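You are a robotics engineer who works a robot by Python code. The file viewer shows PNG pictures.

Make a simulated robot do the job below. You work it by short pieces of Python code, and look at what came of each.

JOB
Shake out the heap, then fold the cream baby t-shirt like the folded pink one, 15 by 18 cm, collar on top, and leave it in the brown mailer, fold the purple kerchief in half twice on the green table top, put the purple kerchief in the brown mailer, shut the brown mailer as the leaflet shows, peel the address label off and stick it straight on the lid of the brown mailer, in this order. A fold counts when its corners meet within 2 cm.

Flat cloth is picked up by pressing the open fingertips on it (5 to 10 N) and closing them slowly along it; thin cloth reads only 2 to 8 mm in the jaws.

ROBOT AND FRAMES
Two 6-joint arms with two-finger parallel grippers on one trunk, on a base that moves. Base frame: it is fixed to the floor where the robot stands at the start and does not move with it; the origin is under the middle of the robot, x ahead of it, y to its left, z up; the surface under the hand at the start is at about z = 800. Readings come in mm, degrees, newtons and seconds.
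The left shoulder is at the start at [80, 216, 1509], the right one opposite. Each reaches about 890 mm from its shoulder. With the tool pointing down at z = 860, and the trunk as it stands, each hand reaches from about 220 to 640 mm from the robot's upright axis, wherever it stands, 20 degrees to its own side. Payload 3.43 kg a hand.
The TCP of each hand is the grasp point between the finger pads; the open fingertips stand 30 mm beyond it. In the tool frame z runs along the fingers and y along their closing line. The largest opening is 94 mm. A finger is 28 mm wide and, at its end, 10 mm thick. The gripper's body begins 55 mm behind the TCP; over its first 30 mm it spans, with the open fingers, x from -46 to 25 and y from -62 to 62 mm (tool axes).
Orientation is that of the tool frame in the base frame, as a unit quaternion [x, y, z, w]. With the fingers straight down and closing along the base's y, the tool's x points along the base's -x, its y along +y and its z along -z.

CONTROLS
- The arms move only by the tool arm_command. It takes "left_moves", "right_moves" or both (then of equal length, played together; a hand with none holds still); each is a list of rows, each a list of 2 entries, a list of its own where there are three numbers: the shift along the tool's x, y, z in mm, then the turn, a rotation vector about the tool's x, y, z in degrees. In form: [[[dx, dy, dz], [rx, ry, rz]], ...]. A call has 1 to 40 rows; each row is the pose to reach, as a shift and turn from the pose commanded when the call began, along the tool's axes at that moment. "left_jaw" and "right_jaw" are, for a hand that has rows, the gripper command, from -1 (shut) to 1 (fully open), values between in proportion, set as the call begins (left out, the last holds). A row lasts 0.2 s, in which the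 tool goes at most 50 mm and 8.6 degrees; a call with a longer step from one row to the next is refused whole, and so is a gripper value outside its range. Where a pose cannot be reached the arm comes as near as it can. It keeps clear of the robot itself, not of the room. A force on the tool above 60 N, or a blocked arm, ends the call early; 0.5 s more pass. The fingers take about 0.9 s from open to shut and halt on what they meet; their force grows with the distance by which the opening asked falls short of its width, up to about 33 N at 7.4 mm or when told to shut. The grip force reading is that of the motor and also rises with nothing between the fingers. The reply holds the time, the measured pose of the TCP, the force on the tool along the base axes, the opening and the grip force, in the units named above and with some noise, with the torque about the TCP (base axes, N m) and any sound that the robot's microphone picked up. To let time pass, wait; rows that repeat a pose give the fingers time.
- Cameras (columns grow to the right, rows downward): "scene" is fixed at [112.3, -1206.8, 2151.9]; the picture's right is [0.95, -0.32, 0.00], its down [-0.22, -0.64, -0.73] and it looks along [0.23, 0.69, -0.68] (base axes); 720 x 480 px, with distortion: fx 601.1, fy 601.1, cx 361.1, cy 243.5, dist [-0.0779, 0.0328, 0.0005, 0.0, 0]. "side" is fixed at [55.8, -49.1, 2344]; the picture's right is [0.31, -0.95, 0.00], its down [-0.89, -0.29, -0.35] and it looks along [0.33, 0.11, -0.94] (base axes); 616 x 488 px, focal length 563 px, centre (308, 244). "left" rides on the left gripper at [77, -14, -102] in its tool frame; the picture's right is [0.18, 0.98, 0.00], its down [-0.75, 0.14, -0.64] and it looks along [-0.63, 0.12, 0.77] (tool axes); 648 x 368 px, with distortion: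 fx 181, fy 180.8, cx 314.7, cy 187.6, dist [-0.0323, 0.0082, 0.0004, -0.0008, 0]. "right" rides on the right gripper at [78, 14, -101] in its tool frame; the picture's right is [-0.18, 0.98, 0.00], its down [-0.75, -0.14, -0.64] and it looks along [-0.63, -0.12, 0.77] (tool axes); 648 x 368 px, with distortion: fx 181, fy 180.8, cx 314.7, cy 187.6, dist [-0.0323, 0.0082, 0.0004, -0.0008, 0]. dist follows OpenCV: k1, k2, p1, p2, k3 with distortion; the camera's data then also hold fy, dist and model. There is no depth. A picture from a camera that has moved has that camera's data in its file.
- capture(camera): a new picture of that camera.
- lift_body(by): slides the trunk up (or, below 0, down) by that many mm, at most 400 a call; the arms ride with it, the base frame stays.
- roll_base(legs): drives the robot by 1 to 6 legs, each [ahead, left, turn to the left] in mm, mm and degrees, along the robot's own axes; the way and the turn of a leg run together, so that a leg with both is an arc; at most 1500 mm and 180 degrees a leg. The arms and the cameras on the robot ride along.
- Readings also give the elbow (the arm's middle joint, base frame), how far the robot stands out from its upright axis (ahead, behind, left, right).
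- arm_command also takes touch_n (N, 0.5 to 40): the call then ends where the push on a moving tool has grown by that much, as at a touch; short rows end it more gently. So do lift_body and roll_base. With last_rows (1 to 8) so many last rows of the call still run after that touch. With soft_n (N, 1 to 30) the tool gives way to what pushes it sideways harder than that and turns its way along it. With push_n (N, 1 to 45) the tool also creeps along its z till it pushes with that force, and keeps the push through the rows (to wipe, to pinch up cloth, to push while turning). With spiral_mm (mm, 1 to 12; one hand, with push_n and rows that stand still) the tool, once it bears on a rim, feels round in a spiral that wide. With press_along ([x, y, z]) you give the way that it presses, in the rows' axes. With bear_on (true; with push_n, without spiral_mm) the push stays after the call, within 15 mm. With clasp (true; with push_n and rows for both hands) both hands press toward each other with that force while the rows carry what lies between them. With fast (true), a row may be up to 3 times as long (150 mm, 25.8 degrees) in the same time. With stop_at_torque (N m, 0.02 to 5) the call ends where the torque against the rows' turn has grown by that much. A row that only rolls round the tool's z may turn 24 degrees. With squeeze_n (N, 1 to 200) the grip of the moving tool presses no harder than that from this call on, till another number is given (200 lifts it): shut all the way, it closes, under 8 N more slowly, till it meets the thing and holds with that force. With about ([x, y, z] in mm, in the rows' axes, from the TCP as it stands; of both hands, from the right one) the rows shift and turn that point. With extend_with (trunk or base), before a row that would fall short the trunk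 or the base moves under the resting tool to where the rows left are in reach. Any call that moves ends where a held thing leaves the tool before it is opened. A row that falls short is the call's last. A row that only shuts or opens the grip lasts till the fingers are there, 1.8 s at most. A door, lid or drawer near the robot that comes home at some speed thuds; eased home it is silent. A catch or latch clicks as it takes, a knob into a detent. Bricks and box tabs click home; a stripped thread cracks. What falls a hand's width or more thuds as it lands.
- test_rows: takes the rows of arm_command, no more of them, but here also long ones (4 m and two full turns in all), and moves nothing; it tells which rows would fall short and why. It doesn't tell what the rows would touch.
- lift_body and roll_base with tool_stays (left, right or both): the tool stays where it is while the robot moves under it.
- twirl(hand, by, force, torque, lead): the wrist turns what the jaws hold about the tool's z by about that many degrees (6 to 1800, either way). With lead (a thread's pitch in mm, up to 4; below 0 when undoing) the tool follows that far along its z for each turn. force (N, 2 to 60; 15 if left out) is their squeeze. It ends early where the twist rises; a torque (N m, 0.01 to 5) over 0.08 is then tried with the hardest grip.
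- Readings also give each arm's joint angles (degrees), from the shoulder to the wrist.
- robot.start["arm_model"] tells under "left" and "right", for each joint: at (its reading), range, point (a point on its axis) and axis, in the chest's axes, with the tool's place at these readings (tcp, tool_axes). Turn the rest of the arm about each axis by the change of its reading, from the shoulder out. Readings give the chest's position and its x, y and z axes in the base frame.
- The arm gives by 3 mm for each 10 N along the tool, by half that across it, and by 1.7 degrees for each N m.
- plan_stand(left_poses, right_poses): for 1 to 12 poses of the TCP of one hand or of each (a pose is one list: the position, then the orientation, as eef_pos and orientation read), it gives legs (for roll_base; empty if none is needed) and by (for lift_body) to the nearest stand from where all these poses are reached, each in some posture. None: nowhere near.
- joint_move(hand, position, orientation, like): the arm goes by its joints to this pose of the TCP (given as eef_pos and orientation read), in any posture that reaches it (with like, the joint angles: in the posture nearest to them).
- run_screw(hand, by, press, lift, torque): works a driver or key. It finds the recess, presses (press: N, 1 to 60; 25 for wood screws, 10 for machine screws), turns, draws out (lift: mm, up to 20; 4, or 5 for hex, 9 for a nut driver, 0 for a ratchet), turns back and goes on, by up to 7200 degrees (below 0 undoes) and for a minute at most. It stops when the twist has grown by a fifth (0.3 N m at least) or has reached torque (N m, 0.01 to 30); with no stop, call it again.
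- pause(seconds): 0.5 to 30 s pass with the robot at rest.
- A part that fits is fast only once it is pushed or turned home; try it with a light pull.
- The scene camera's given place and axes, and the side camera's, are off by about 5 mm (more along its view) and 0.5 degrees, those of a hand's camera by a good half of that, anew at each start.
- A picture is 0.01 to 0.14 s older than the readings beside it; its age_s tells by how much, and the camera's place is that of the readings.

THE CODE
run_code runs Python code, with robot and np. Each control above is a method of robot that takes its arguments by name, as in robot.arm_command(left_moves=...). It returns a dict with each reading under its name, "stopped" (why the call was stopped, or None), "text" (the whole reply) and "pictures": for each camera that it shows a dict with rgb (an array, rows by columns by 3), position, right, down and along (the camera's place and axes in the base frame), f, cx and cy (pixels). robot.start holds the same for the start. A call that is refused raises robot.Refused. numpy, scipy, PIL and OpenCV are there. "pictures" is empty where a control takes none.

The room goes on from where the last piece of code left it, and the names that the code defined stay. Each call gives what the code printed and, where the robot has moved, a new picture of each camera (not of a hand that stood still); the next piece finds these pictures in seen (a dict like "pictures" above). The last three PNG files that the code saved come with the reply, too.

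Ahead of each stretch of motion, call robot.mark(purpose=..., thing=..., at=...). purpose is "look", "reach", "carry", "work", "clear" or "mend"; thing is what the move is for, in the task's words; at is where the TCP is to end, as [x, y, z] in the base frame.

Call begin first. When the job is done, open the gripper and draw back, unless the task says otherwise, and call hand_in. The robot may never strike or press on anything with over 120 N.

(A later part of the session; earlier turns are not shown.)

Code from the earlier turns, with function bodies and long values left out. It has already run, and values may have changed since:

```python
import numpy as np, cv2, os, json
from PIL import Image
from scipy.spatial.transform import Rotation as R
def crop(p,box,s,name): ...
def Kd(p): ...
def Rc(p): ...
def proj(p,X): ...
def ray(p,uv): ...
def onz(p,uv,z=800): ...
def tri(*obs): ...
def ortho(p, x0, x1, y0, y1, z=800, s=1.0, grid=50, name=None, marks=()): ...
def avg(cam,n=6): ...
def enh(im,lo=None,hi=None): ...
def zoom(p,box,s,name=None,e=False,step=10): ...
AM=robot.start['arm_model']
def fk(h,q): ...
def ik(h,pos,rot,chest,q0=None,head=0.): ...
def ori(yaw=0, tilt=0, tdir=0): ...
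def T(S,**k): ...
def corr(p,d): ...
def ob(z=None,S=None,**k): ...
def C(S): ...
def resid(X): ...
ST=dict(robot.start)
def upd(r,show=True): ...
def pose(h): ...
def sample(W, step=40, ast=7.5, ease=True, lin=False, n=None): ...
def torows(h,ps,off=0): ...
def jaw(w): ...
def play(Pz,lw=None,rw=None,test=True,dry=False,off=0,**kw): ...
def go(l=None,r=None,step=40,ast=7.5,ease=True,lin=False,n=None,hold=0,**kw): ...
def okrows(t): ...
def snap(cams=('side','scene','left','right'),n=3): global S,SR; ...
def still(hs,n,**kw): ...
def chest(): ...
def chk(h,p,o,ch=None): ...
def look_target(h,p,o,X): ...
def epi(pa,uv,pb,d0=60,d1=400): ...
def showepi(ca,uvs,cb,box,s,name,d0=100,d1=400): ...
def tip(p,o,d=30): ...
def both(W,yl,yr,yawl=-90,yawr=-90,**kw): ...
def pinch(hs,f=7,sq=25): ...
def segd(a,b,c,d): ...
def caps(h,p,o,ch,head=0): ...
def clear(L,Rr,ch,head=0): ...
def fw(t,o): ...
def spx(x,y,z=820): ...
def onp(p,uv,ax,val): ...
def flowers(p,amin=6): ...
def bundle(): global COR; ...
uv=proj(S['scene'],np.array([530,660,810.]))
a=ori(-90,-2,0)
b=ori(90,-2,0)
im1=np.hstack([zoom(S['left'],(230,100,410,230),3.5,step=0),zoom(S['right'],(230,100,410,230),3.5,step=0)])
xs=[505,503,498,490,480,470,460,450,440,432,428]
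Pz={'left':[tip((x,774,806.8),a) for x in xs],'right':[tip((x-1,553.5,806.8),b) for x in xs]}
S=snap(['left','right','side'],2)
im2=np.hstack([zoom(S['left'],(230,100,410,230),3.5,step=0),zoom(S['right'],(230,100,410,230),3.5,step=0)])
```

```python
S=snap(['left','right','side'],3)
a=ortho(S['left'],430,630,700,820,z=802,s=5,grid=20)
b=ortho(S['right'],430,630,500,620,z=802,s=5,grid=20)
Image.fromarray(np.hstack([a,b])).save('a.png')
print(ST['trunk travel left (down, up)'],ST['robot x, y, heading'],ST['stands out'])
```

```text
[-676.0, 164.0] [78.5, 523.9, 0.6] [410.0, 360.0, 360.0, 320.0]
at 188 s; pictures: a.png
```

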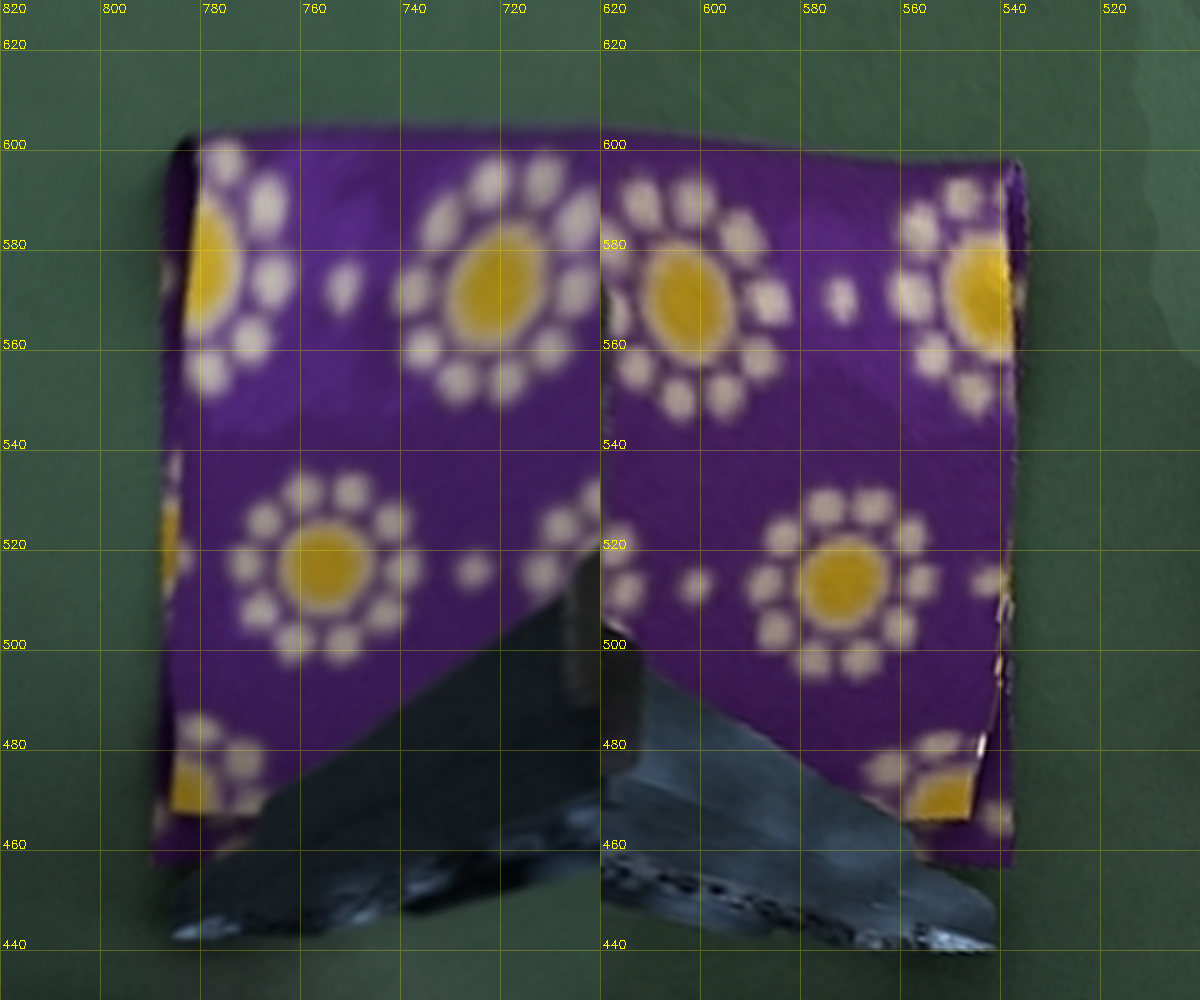

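```python
ch0=chest()
for dch in ([0,0,0],[0,-30,0],[0,0,-40],[30,-30,-40],[0,-50,-60]):
    ch=ch0+dch; print('chest',ch)
    for tn,tf in ((8,6),(20,6),(30,0),(20,12)):
        out=[]
        for y,z in ((758,801),(670,910),(585,808),(510,807)):
            out.append(clear(tip((476,y,z),ori(0,tn,0)),tip((584,y,z),ori(179,tf,180)),ch))
        print(' ',tn,tf,' | '.join(out))
```

```text
chest [  80.8  520.7 1344.1]
  8 6 clr 36 (3, 3) err 0/18 j4 117/12 | clr 24 (2, 1) err 12/0 j4 131/66 | clr 4 (2, 1) err 0/0 j4 112/67 | clr -15 (2, 1) err 0/0 j4 105/77
  20 6 clr 59 (3, 3) err 0/18 j4 121/12 | clr 41 (3, 1) err 0/0 j4 136/66 | clr 30 (2, 1) err 0/0 j4 117/67 | clr 4 (2, 1) err 0/0 j4 109/77
  30 0 clr 67 (3, 3) err 0/6 j4 122/12 | clr 41 (3, 1) err 0/0 j4 139/72 | clr 42 (2, 1) err 0/0 j4 118/73 | clr 15 (2, 1) err 0/0 j4 111/83
  20 12 clr 72 (3, 3) err 0/30 j4 121/12 | clr 52 (3, 1) err 0/0 j4 136/58 | clr 40 (1, 1) err 0/0 j4 117/59 | clr 11 (2, 1) err 0/0 j4 109/70
chest [  80.8  490.7 1344.1]
  8 6 clr 36 (3, 3) err 0/32 j4 116/12 | clr 30 (2, 1) err 11/0 j4 132/58 | clr 10 (1, 1) err 0/0 j4 114/61 | clr -7 (2, 1) err 0/0 j4 108/73
  20 6 clr 59 (3, 3) err 0/32 j4 121/12 | clr 52 (3, 1) err 0/0 j4 137/58 | clr 39 (1, 1) err 0/0 j4 119/61 | clr 15 (2, 1) err 0/0 j4 113/73
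  30 0 clr 67 (3, 3) err 0/21 j4 122/12 | clr 52 (3, 1) err 0/0 j4 140/65 | clr 52 (2, 1) err 0/0 j4 120/68 | clr 27 (2, 1) err 0/0 j4 114/79
  20 12 clr 72 (3, 3) err 0/44 j4 121/12 | clr 66 (2, 1) err 0/0 j4 137/49 | clr 51 (1, 1) err 0/0 j4 119/53 | clr 23 (2, 1) err 0/0 j4 113/66
chest [  80.8  520.7 1304.1]
  8 6 clr 36 (3, 3) err 0/6 j4 123/12 | clr 17 (3, 1) err 33/6 j4 137/69 | clr 2 (2, 1) err 0/0 j4 118/73 | clr -16 (2, 1) err 0/0 j4 111/83
  20 6 clr 59 (3, 3) err 0/6 j4 128/12 | clr 26 (3, 1) err 0/6 j4 141/69 | clr 26 (2, 1) err 0/0 j4 123/73 | clr 1 (2, 1) err 0/0 j4 115/83
  30 0 clr 67 (3, 3) err 0/0 j4 129/30 | clr 28 (3, 1) err 0/0 j4 144/76 | clr 36 (2, 1) err 0/0 j4 124/79 | clr 10 (2, 1) err 0/0 j4 117/89
  20 12 clr 72 (3, 3) err 0/18 j4 128/12 | clr 37 (3, 1) err 0/10 j4 141/60 | clr 35 (2, 1) err 0/0 j4 123/66 | clr 7 (2, 1) err 0/0 j4 115/77
chest [ 110.8  490.7 1304.1]
  8 6 clr 36 (3, 3) err 0/7 j4 127/12 | clr 23 (3, 1) err 32/7 j4 142/70 | clr 13 (2, 1) err 0/0 j4 124/76 | clr -5 (2, 1) err 0/0 j4 118/86
  20 6 clr 59 (3, 3) err 0/7 j4 131/12 | clr 34 (3, 1) err 0/7 j4 146/70 | clr 39 (2, 1) err 0/0 j4 129/76 | clr 15 (2, 1) err 0/0 j4 122/86
  30 0 clr 67 (3, 3) err 0/0 j4 132/27 | clr 37 (3, 1) err 10/1 j4 147/77 | clr 44 (3, 1) err 0/0 j4 130/81 | clr 24 (3, 1) err 0/0 j4 123/92
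  20 12 clr 72 (3, 3) err 0/18 j4 131/12 | clr 45 (3, 1) err 0/11 j4 146/62 | clr 49 (2, 1) err 0/0 j4 129/69 | clr 22 (2, 1) err 0/2 j4 122/80
chest [  80.8  470.7 1284.1]
  8 6 clr 36 (3, 3) err 0/25 j4 124/12 | clr 31 (3, 1) err 43/0 j4 141/60 | clr 13 (2, 1) err 0/0 j4 124/67 | clr -4 (2, 1) err 0/0 j4 118/80
  20 6 clr 59 (3, 3) err 0/25 j4 129/12 | clr 41 (3, 1) err 6/0 j4 145/60 | clr 39 (2, 1) err 0/0 j4 129/67 | clr 16 (2, 1) err 0/0 j4 123/80
  30 0 clr 67 (3, 3) err 0/14 j4 131/12 | clr 41 (3, 1) err 5/0 j4 147/67 | clr 45 (3, 1) err 0/0 j4 131/74 | clr 24 (3, 1) err 0/0 j4 125/85
  20 12 clr 72 (3, 3) err 0/36 j4 129/12 | clr 54 (3, 1) err 6/0 j4 145/51 | clr 50 (2, 1) err 0/0 j4 129/60 | clr 24 (2, 1) err 0/0 j4 123/73
at 188 s; pictures: none, as the robot has not moved
```

```python
def rx(t,o): return R.from_euler('x',t,degrees=True)*o
for dch in ([0,0,0],[0,-20,0],[0,0,-25]):
    ch=ch0+dch; print('chest',ch)
    for tn,tf in ((15,8),(20,8),(20,4),(25,4)):
        out=[]
        for y,z,ro in ((568,801,0),(663,900,10),(745,808,25),(815,807,35)):
            out.append(clear(tip((478,y,z),ori(0,tn,0)),tip((582,y,z),rx(ro,ori(179,tf,180))),ch))
        print(' ',tn,tf,' | '.join(out))
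print(AM['right']['range'],ST['right_joint angles'],ST['left_joint angles'])
chk('right',*tip((582,568,801),ori(179,6,180)));chk('right',*tip((582,815,807),rx(35,ori(179,6,180))));chk('left',*tip((478,815,807),ori(0,20,0)))
```

```text
chest [  80.8  520.7 1344.1]
  15 8 clr 16 (2, 1) err 0/0 j4 113/66 | clr 49 (3, 1) err 0/0 j4 132/72 | clr 50 (3, 3) err 0/0 j4 121/46 | clr 51 (3, 3) err 0/0 j4 119/12
  20 8 clr 26 (2, 1) err 0/0 j4 114/66 | clr 53 (3, 1) err 0/0 j4 134/72 | clr 60 (3, 3) err 0/0 j4 122/46 | clr 61 (3, 3) err 0/0 j4 121/12
  20 4 clr 21 (2, 1) err 0/0 j4 114/71 | clr 48 (3, 1) err 0/0 j4 134/76 | clr 52 (3, 3) err 0/0 j4 122/53 | clr 53 (3, 3) err 0/0 j4 121/34
  25 4 clr 31 (2, 1) err 0/0 j4 115/71 | clr 53 (3, 1) err 0/0 j4 136/76 | clr 62 (3, 3) err 0/0 j4 123/53 | clr 62 (3, 3) err 0/0 j4 121/34
chest [  80.8  500.7 1344.1]
  15 8 clr 22 (1, 1) err 0/0 j4 114/63 | clr 50 (3, 3) err 0/0 j4 133/68 | clr 50 (3, 3) err 0/0 j4 121/39 | clr 51 (3, 3) err 0/9 j4 118/12
  20 8 clr 33 (1, 1) err 0/0 j4 116/63 | clr 60 (3, 1) err 0/0 j4 135/68 | clr 60 (3, 3) err 0/0 j4 122/39 | clr 61 (3, 3) err 0/9 j4 120/12
  20 4 clr 26 (2, 1) err 0/0 j4 116/68 | clr 52 (3, 3) err 0/0 j4 135/73 | clr 52 (3, 3) err 0/0 j4 122/47 | clr 53 (3, 3) err 0/0 j4 120/16
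  25 4 clr 38 (2, 1) err 0/0 j4 116/68 | clr 59 (3, 1) err 0/0 j4 137/73 | clr 62 (3, 3) err 0/0 j4 123/47 | clr 62 (3, 3) err 0/0 j4 121/16
chest [  80.8  520.7 1319.1]
  15 8 clr 14 (2, 1) err 0/0 j4 116/71 | clr 42 (3, 1) err 0/0 j4 135/75 | clr 50 (3, 3) err 0/0 j4 125/52 | clr 51 (3, 3) err 0/0 j4 123/34
  20 8 clr 24 (2, 1) err 0/0 j4 118/71 | clr 46 (3, 1) err 0/0 j4 138/75 | clr 60 (3, 3) err 0/0 j4 126/52 | clr 61 (3, 3) err 0/0 j4 125/34
  20 4 clr 18 (2, 1) err 0/0 j4 118/75 | clr 42 (3, 1) err 0/0 j4 138/79 | clr 52 (3, 3) err 0/0 j4 126/58 | clr 53 (3, 3) err 0/0 j4 125/43
  25 4 clr 28 (2, 1) err 0/0 j4 119/75 | clr 46 (3, 1) err 0/0 j4 139/79 | clr 62 (3, 3) err 0/0 j4 127/58 | clr 62 (3, 3) err 0/0 j4 126/43
[[-107.0, 107.0], [-66.0, 124.0], [0.0, 0.0], [2.0, 147.0], [-164.0, 164.0], [-115.0, 115.0], [-172.0, 172.0]] [-41.8, 2.8, 0.0, 104.4, 1.5, -108.7, -47.3] [7.4, -11.2, 0.0, 118.7, -0.2, -109.7, -97.7]
right [585.1358539  568.         830.83565686] [ -31.   27.    0.   69.    3. -101. -148.] err 0.0 elbow [ 331.  406. 1039.] wrist [ 607.  568. 1035.]
right [585.1358539  797.88697026 831.43993931] [ -40.   47.    0.   27.   36.  -60. -155.] err 0.0 elbow [ 381.  491. 1122.] wrist [607. 681. 998.]
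left [467.7393957  815.         835.19077862] [ 18. -16.   0. 121.   6. -85. -18.] err 0.0 elbow [ 97. 715. 986.] wrist [ 398.  815. 1028.]
at 188 s; pictures: none, as the robot has not moved
```

```python
oN=ori(0,20,0); oF=ori(179,6,180)
print(clear(tip((484,569,804),oN),tip((581,567.5,802),oF),chest()))
Wl=[tip((432,765,845),ori(-80,6,0)),tip((455,660,855),ori(-35,16,0)),tip((480,575,835),oN),tip((483,569,808),oN)]
Wr=[tip((436,553,845),ori(98,0,0)),tip((520,560,855),ori(140,3,180)),tip((580,567,835),oF),tip((581,567.5,806),oF)]
go(l=Wl,r=Wr,dry=True)
Pz=sample({'left':[pose('left')]+Wl,'right':[pose('right')]+Wr})
for a,b in zip(Pz['left'],Pz['right']): print(a[0].round(),b[0].round(),clear(a,b,chest()))
arc=[(580,835,0),(610,862,5),(645,872,12),(690,858,20),(720,825,25),(728,809,25),(800,808,30)]
go(l=Wl+[tip((484,y,z+2),oN) for y,z,_ in arc],r=Wr+[tip((581,y,z),rx(t,oF)) for y,z,t in arc],dry=True)
```

```text
clr 21 (2, 1) err 0/0 j4 114/69
15 rows every row is in reach
[429. 772. 851.] [430. 553. 851.] clr 119 (3, 3) err 0/0 j4 122/106
[429. 767. 873.] [435. 553. 873.] clr 113 (3, 3) err 0/0 j4 128/109
[429. 758. 877.] [442. 553. 878.] clr 104 (3, 3) err 0/0 j4 129/109
[431. 744. 880.] [454. 554. 880.] clr 91 (3, 3) err 0/0 j4 130/107
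[434. 726. 881.] [468. 555. 882.] clr 76 (3, 3) err 0/0 j4 131/105
[437. 707. 883.] [484. 556. 884.] clr 62 (3, 3) err 0/0 j4 131/102
[441. 687. 883.] [500. 558. 885.] clr 50 (3, 3) err 0/0 j4 131/99
[445. 668. 884.] [515. 559. 885.] clr 42 (3, 3) err 0/0 j4 130/96
[449. 651. 884.] [529. 561. 885.] clr 39 (3, 3) err 0/0 j4 129/93
[453. 633. 882.] [543. 562. 884.] clr 39 (3, 3) err 0/0 j4 128/89
[457. 615. 880.] [558. 564. 881.] clr 42 (3, 3) err 0/0 j4 126/85
[462. 598. 875.] [571. 565. 877.] clr 42 (2, 1) err 0/0 j4 124/81
[466. 584. 869.] [580. 566. 871.] clr 32 (2, 1) err 0/0 j4 122/77
[471. 572. 854.] [584. 567. 856.] clr 23 (2, 1) err 0/0 j4 118/74
[473. 569. 836.] [584. 567. 836.] clr 21 (2, 1) err 0/0 j4 115/70
23 rows every row is in reach
at 188 s; pictures: scene, side
```

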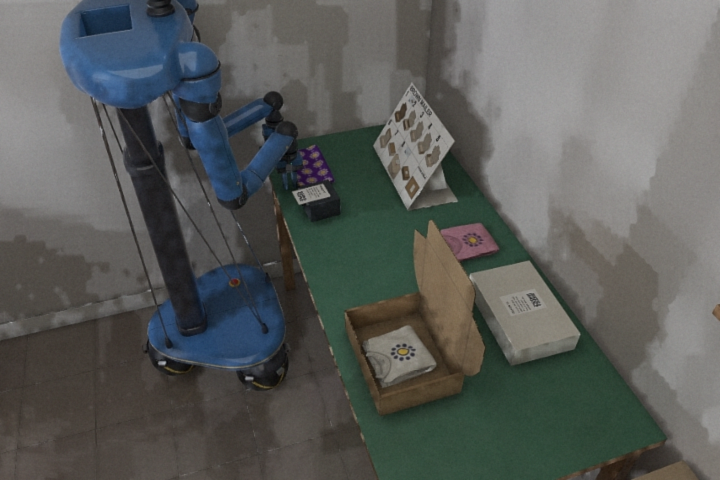

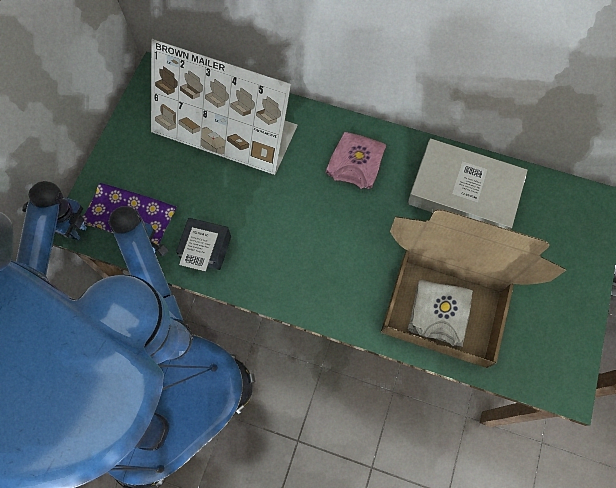

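```python
robot.mark(purpose='reach',thing='purple kerchief',at=[528,568,836])
go(l=Wl,r=Wr,lw=40,rw=40)
S=snap(['left','right'],2)
Image.fromarray(np.hstack([zoom(S['left'],(200,80,440,240),2.7,step=0),zoom(S['right'],(200,80,440,240),2.7,step=0)])).save('a.png')
a=ortho(S['left'],430,630,510,630,z=802,s=5,grid=20)
b=ortho(S['right'],430,630,510,630,z=802,s=5,grid=20)
Image.fromarray(np.hstack([a,b])).save('b.png')
```

```text
t=191.8 stop=None
 l [472.  569.1 836.4] F[ 0.1 -0.2  0.6] w=39.9 g=0.1 q=[-35.  -9.   0. 115. -11. -88.  33.]
 r [584.1 567.5 836. ] F[-0.1  0.  -0.5] w=39.9 g=0.0 q=[ -30.   27.    0.   71.    3. -102. -148.]
at 192 s; pictures: scene, right, left, side, a.png, b.png
```

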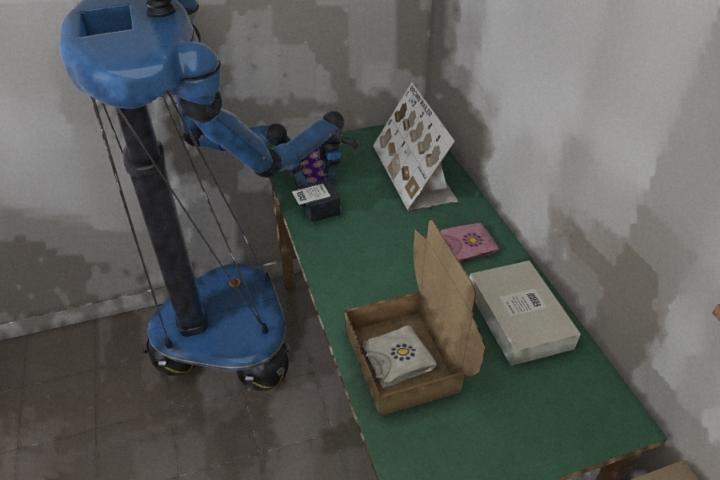

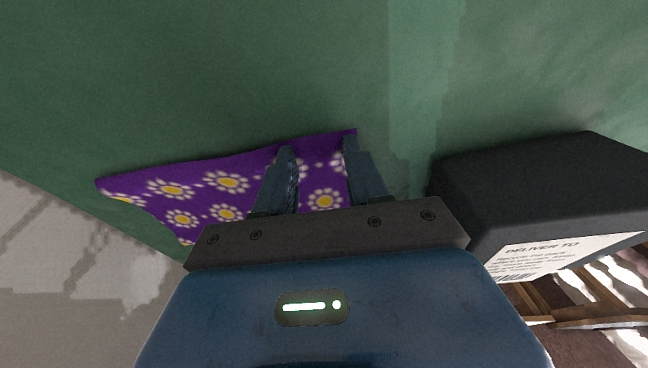

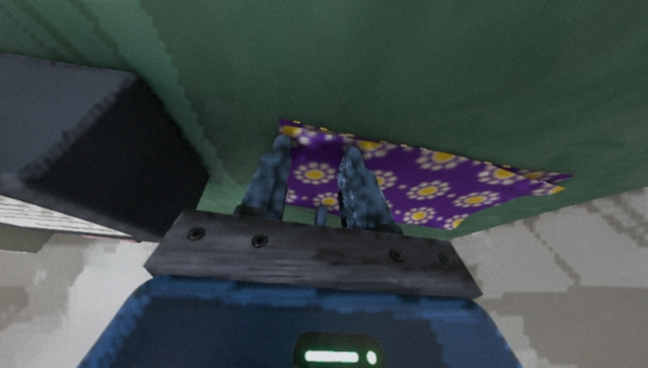

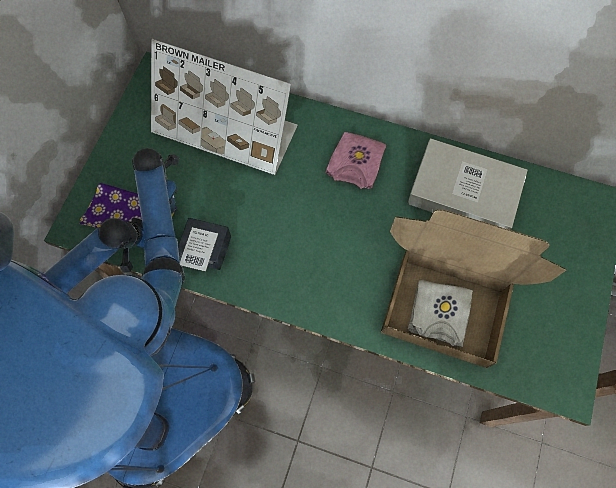

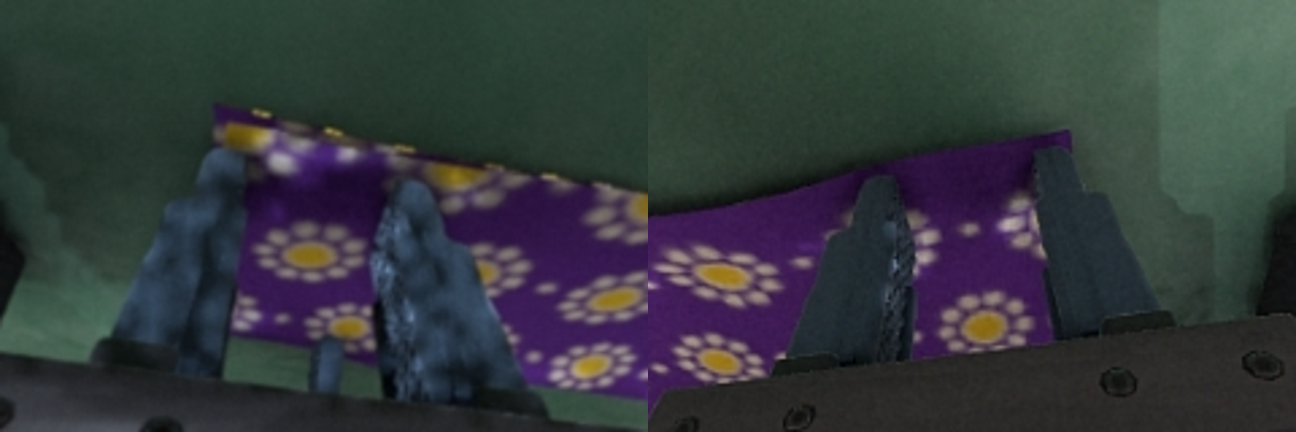

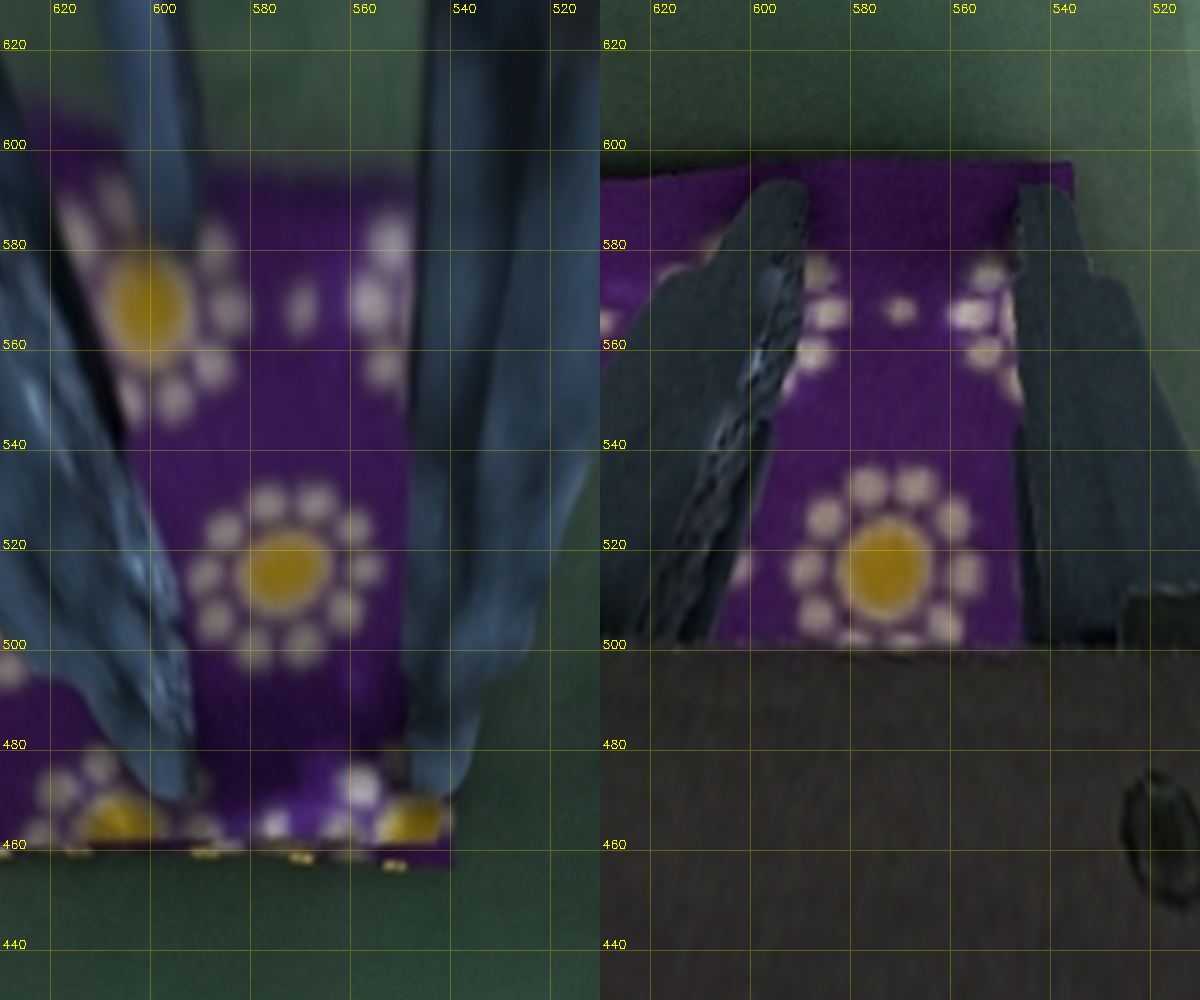

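```python
robot.mark(purpose='work',thing='purple kerchief',at=[528,568,831])
pinch(['left','right'],f=7)
S=snap(['left','right','side'],2)
Image.fromarray(np.hstack([zoom(S['left'],(230,100,410,220),3.5,step=0),zoom(S['right'],(230,100,410,220),3.5,step=0)])).save('a.png')
a=ortho(S['left'],430,630,510,810,z=802,s=3,grid=20)
b=ortho(S['side'],430,630,510,810,z=802,s=3,grid=20)
Image.fromarray(np.vstack([a,b])).save('b.png')
```

```text
t=192.9 stop=None
 l [472.6 568.8 834.8] F[-1.8 -1.6  8. ] w=39.9 g=0.0 q=[-35.  -9.   0. 114. -11. -88.  33.]
 r [583.3 567.9 832.6] F[-0.6 -2.7  6.6] w=40.2 g=0.6 q=[ -30.   27.    0.   70.    3. -102. -148.]
t=195.0 stop=None
 l [473.3 568.  834.8] F[ 0.3 -2.8  8.9] w=1.8 g=33.4 q=[-35.  -9.   0. 114. -11. -88.  33.]
 r [582.6 568.  832.9] F[-0.6  1.9  6. ] w=2.4 g=32.3 q=[ -30.   26.    0.   70.    4. -102. -148.]
at 195 s; pictures: scene, right, left, side, a.png, b.png
```

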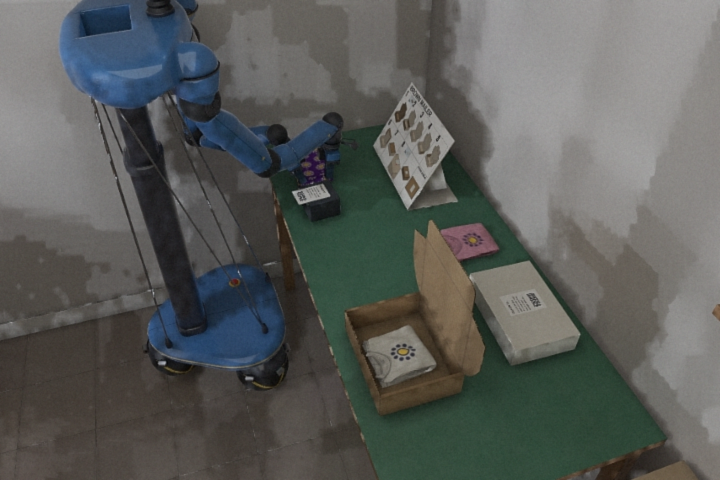

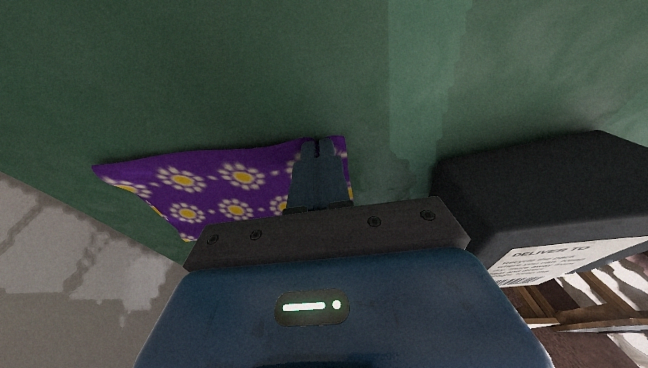

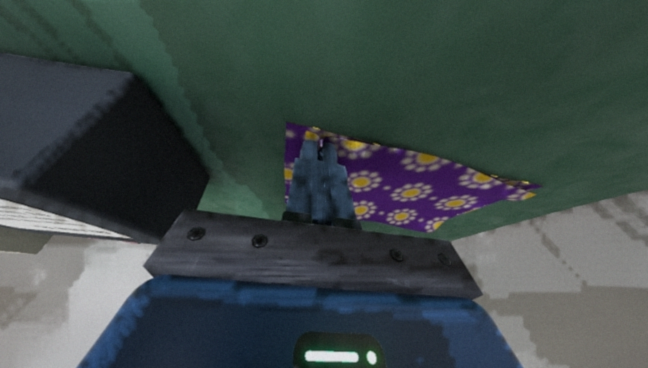

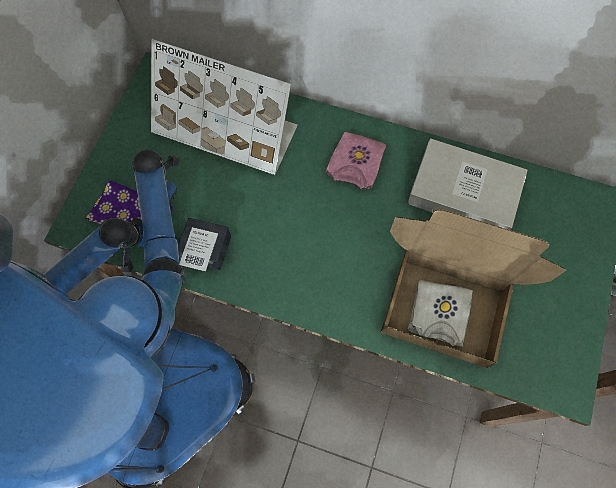

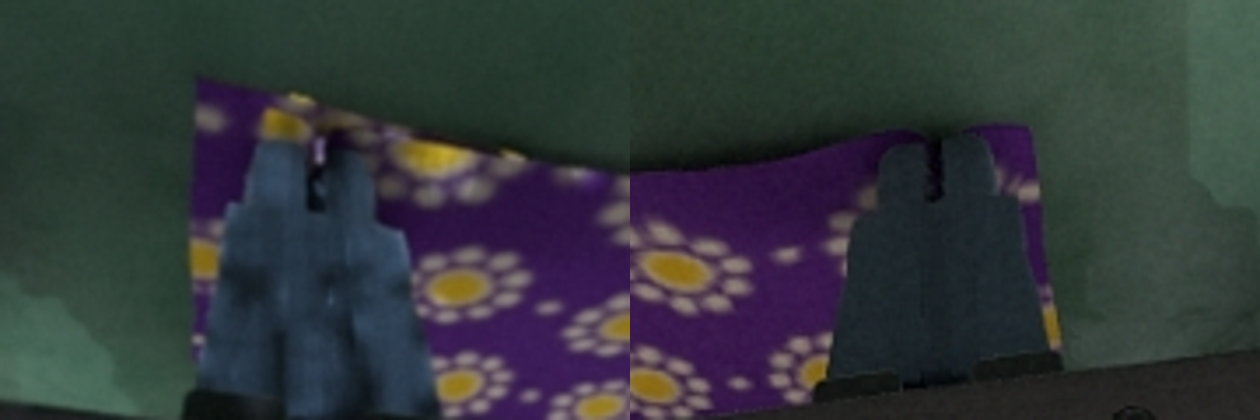

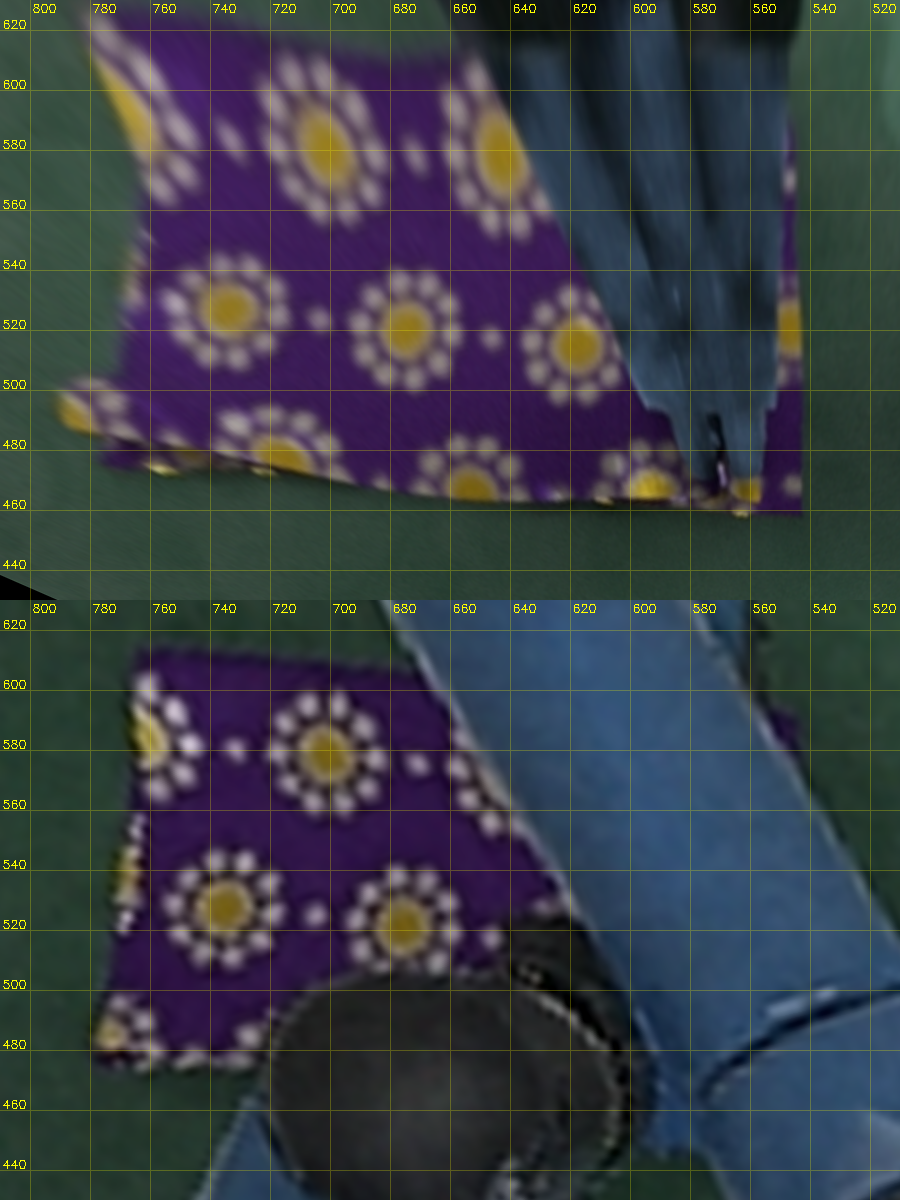

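```python
S=snap(['left','right','scene'],6)
Image.fromarray(np.vstack([zoom(S['left'],(275,110,415,180),9,None,True),zoom(S['right'],(225,120,365,190),9,None,True)])).save('a.png')
Image.fromarray(np.vstack([zoom(S['left'],(380,130,560,220),7,None,True),zoom(S['right'],(80,140,260,230),7,None,True)])).save('b.png')
zoom(S['scene'],(280,135,360,200),12,'c.png',True);
```

```text
at 195 s; pictures: a.png, b.png, c.png
```

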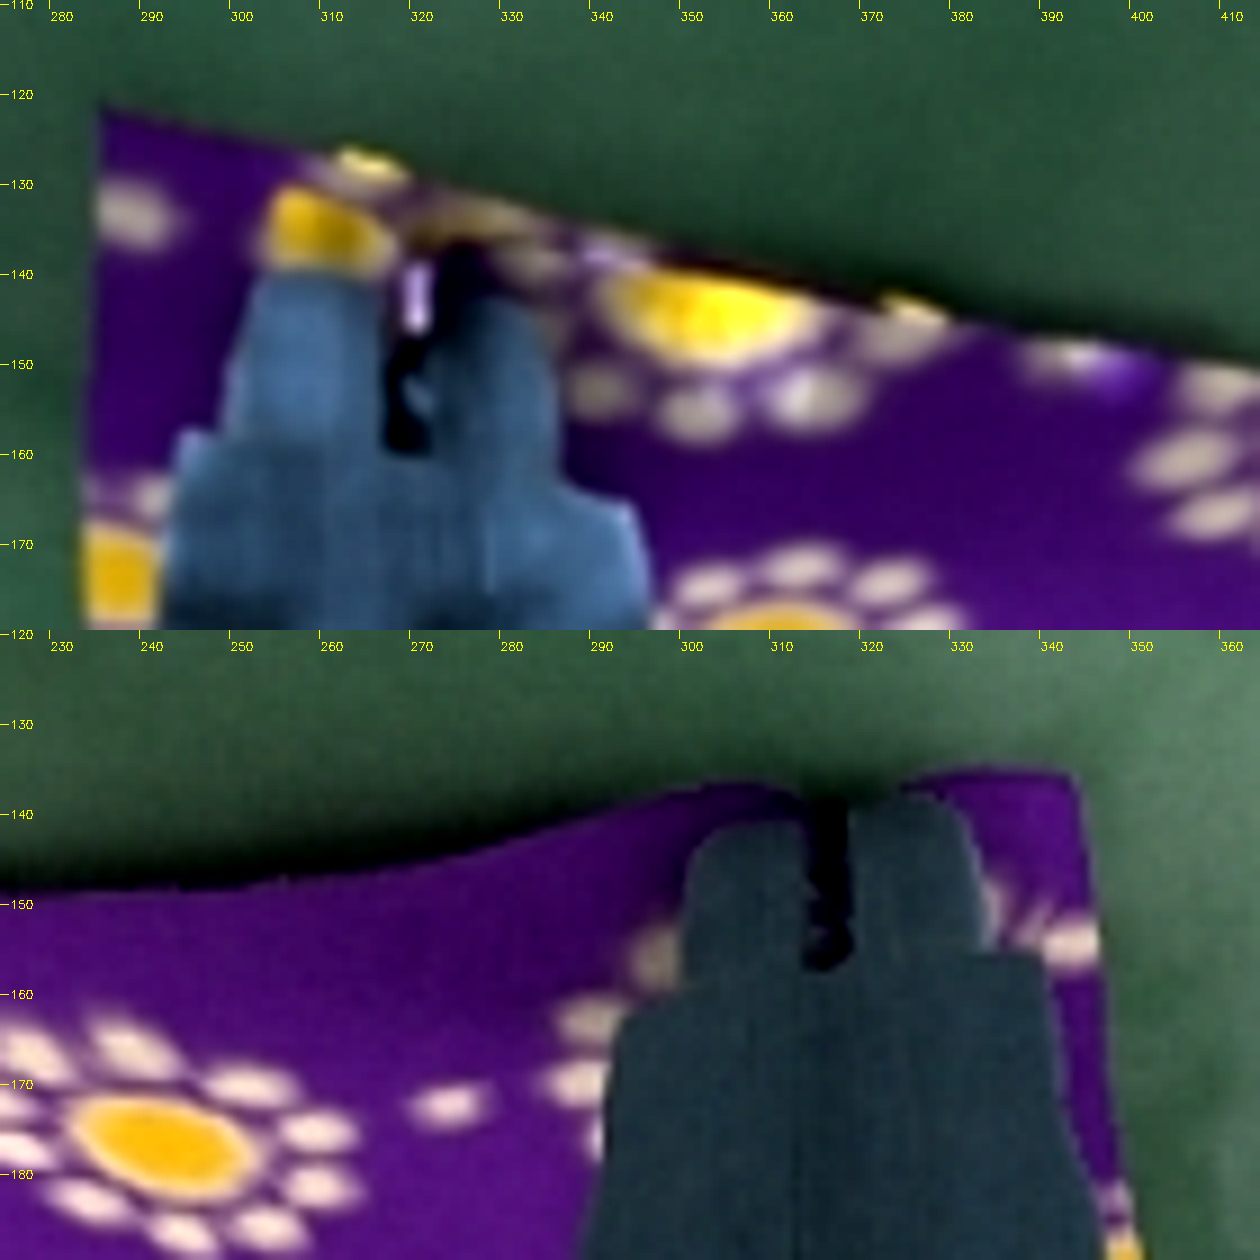

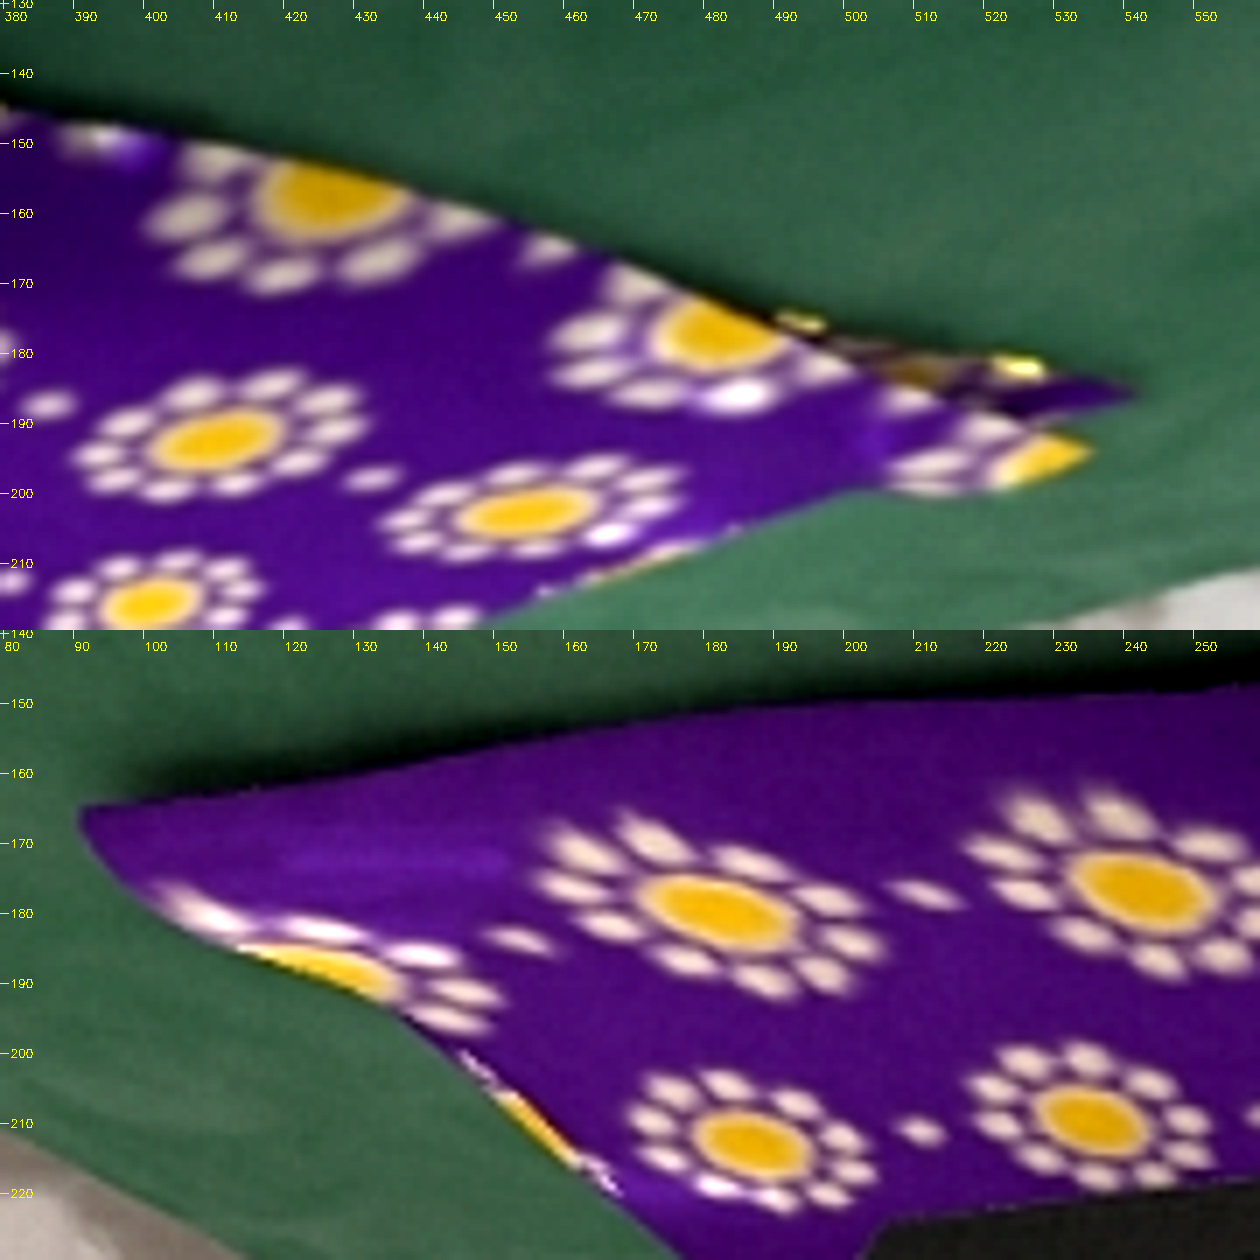

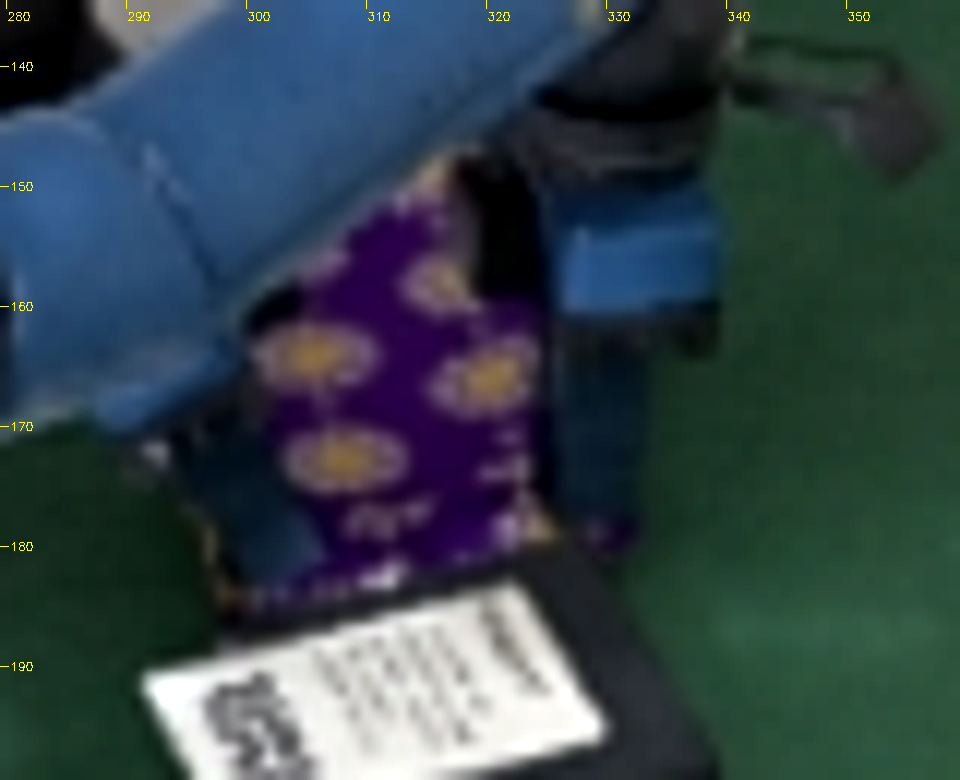

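```python
p,o=pose('left')
robot.mark(purpose='mend',thing='purple kerchief',at=[473,580,843])
Pz={'left':[(p+d,o) for d in np.array([[0,9,1],[0,19,1],[0,20,1],[0,20,1.5],[0,18,7],[0,10,10]],float)]}
play(Pz,lw=42)
S=snap(['left'],4)
zoom(S['left'],(255,100,415,190),8,'a.png',True)
ortho(S['left'],440,560,520,660,z=802,s=7,grid=10,name='b.png');
```

```text
t=196.7 stop=None
 l [473.6 578.9 842.2] F[-2.9 -0.1  1.5] w=42.0 g=0.1 q=[-33. -10.   0. 116. -10. -89.  31.]
 r [582.7 568.1 832.8] F[-1.2  1.4  6.7] w=2.4 g=33.7 q=[ -30.   26.    0.   70.    4. -102. -148.]
at 197 s; pictures: scene, left, side, a.png, b.png
```

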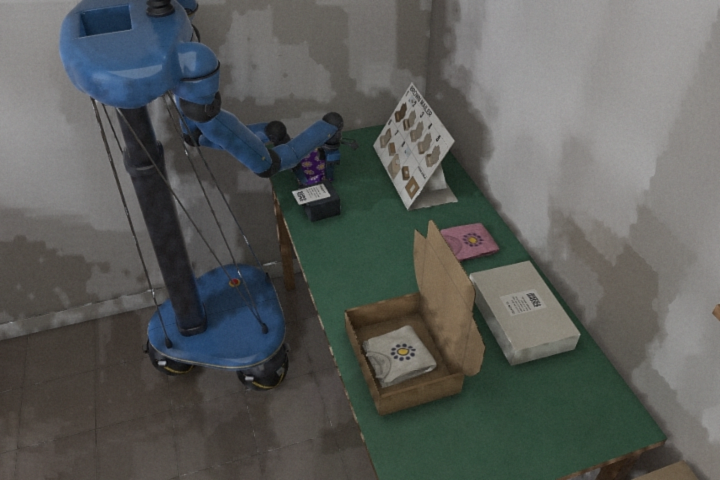

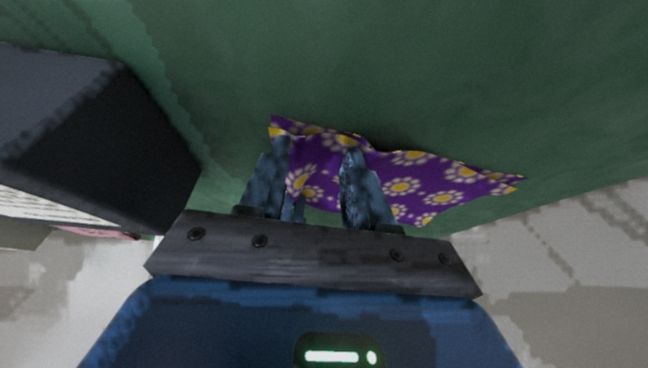

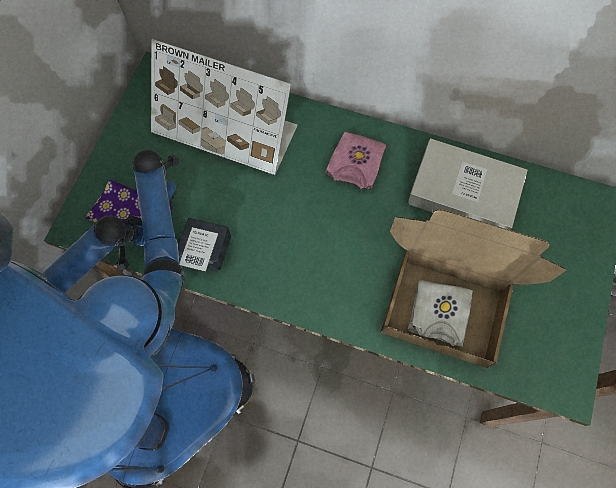

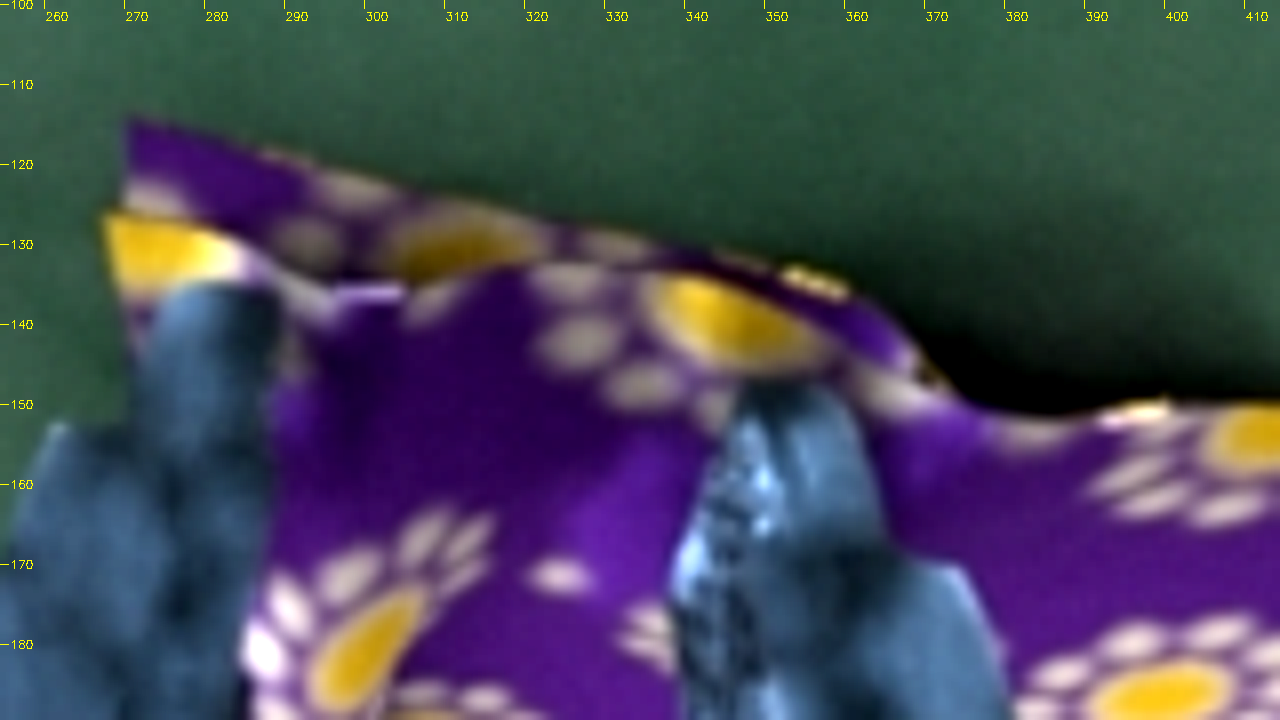

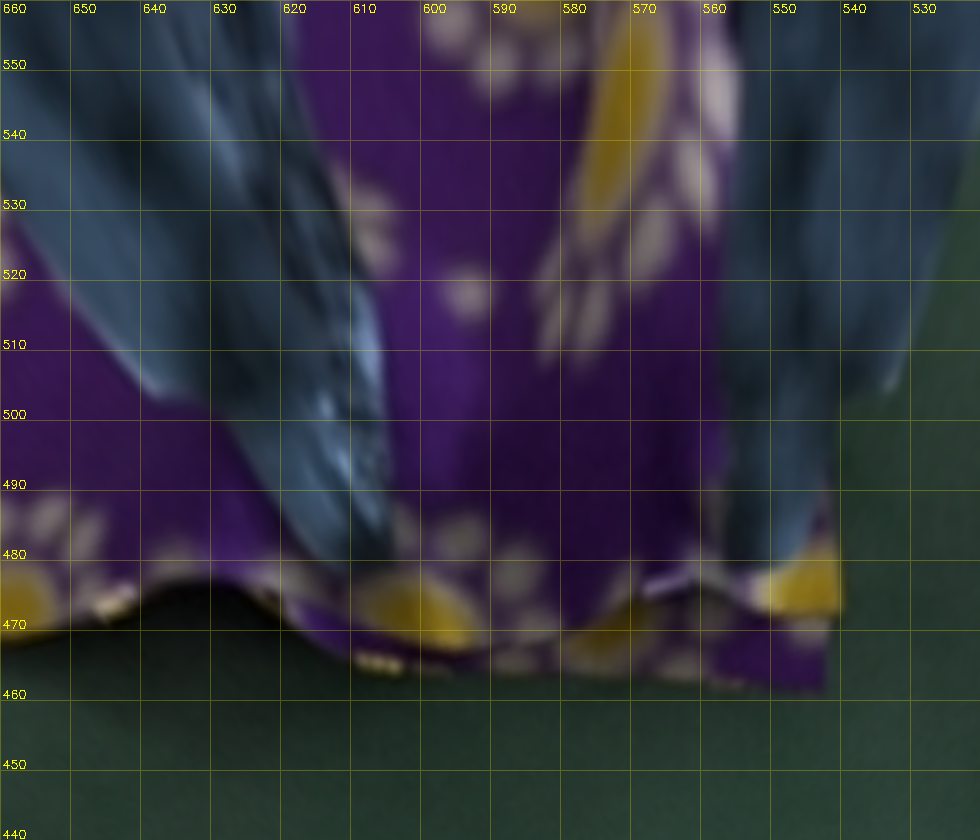

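```python
oN2=R.from_euler('z',-2.5,degrees=True)*ori(0,28,0)
robot.mark(purpose='mend',thing='purple kerchief',at=[463,574,836])
p,o=pose('left')
go(l=[(p+[0,1,13],o),tip((469,574,826),oN2),tip((476.6,574,809.5),oN2)],n=6,lw=42)
S=snap(['left'],4)
zoom(S['left'],(255,100,415,190),8,'a.png',True)
ortho(S['left'],440,560,520,660,z=801,s=7,grid=10,name='b.png');print(ST['left_torque'])
```

```text
t=198.2 stop=None
 l [462.7 574.8 835.9] F[-2.1 -0.2 -0.2] w=42.0 g=0.1 q=[-38. -15.   0. 117. -16. -80.  34.]
 r [582.8 568.  832.8] F[-1.3  1.8  6.7] w=2.4 g=33.0 q=[ -30.   26.    0.   70.    4. -102. -148.]
[-0.01, -0.35, 0.06]
at 198 s; pictures: scene, left, side, a.png, b.png
```

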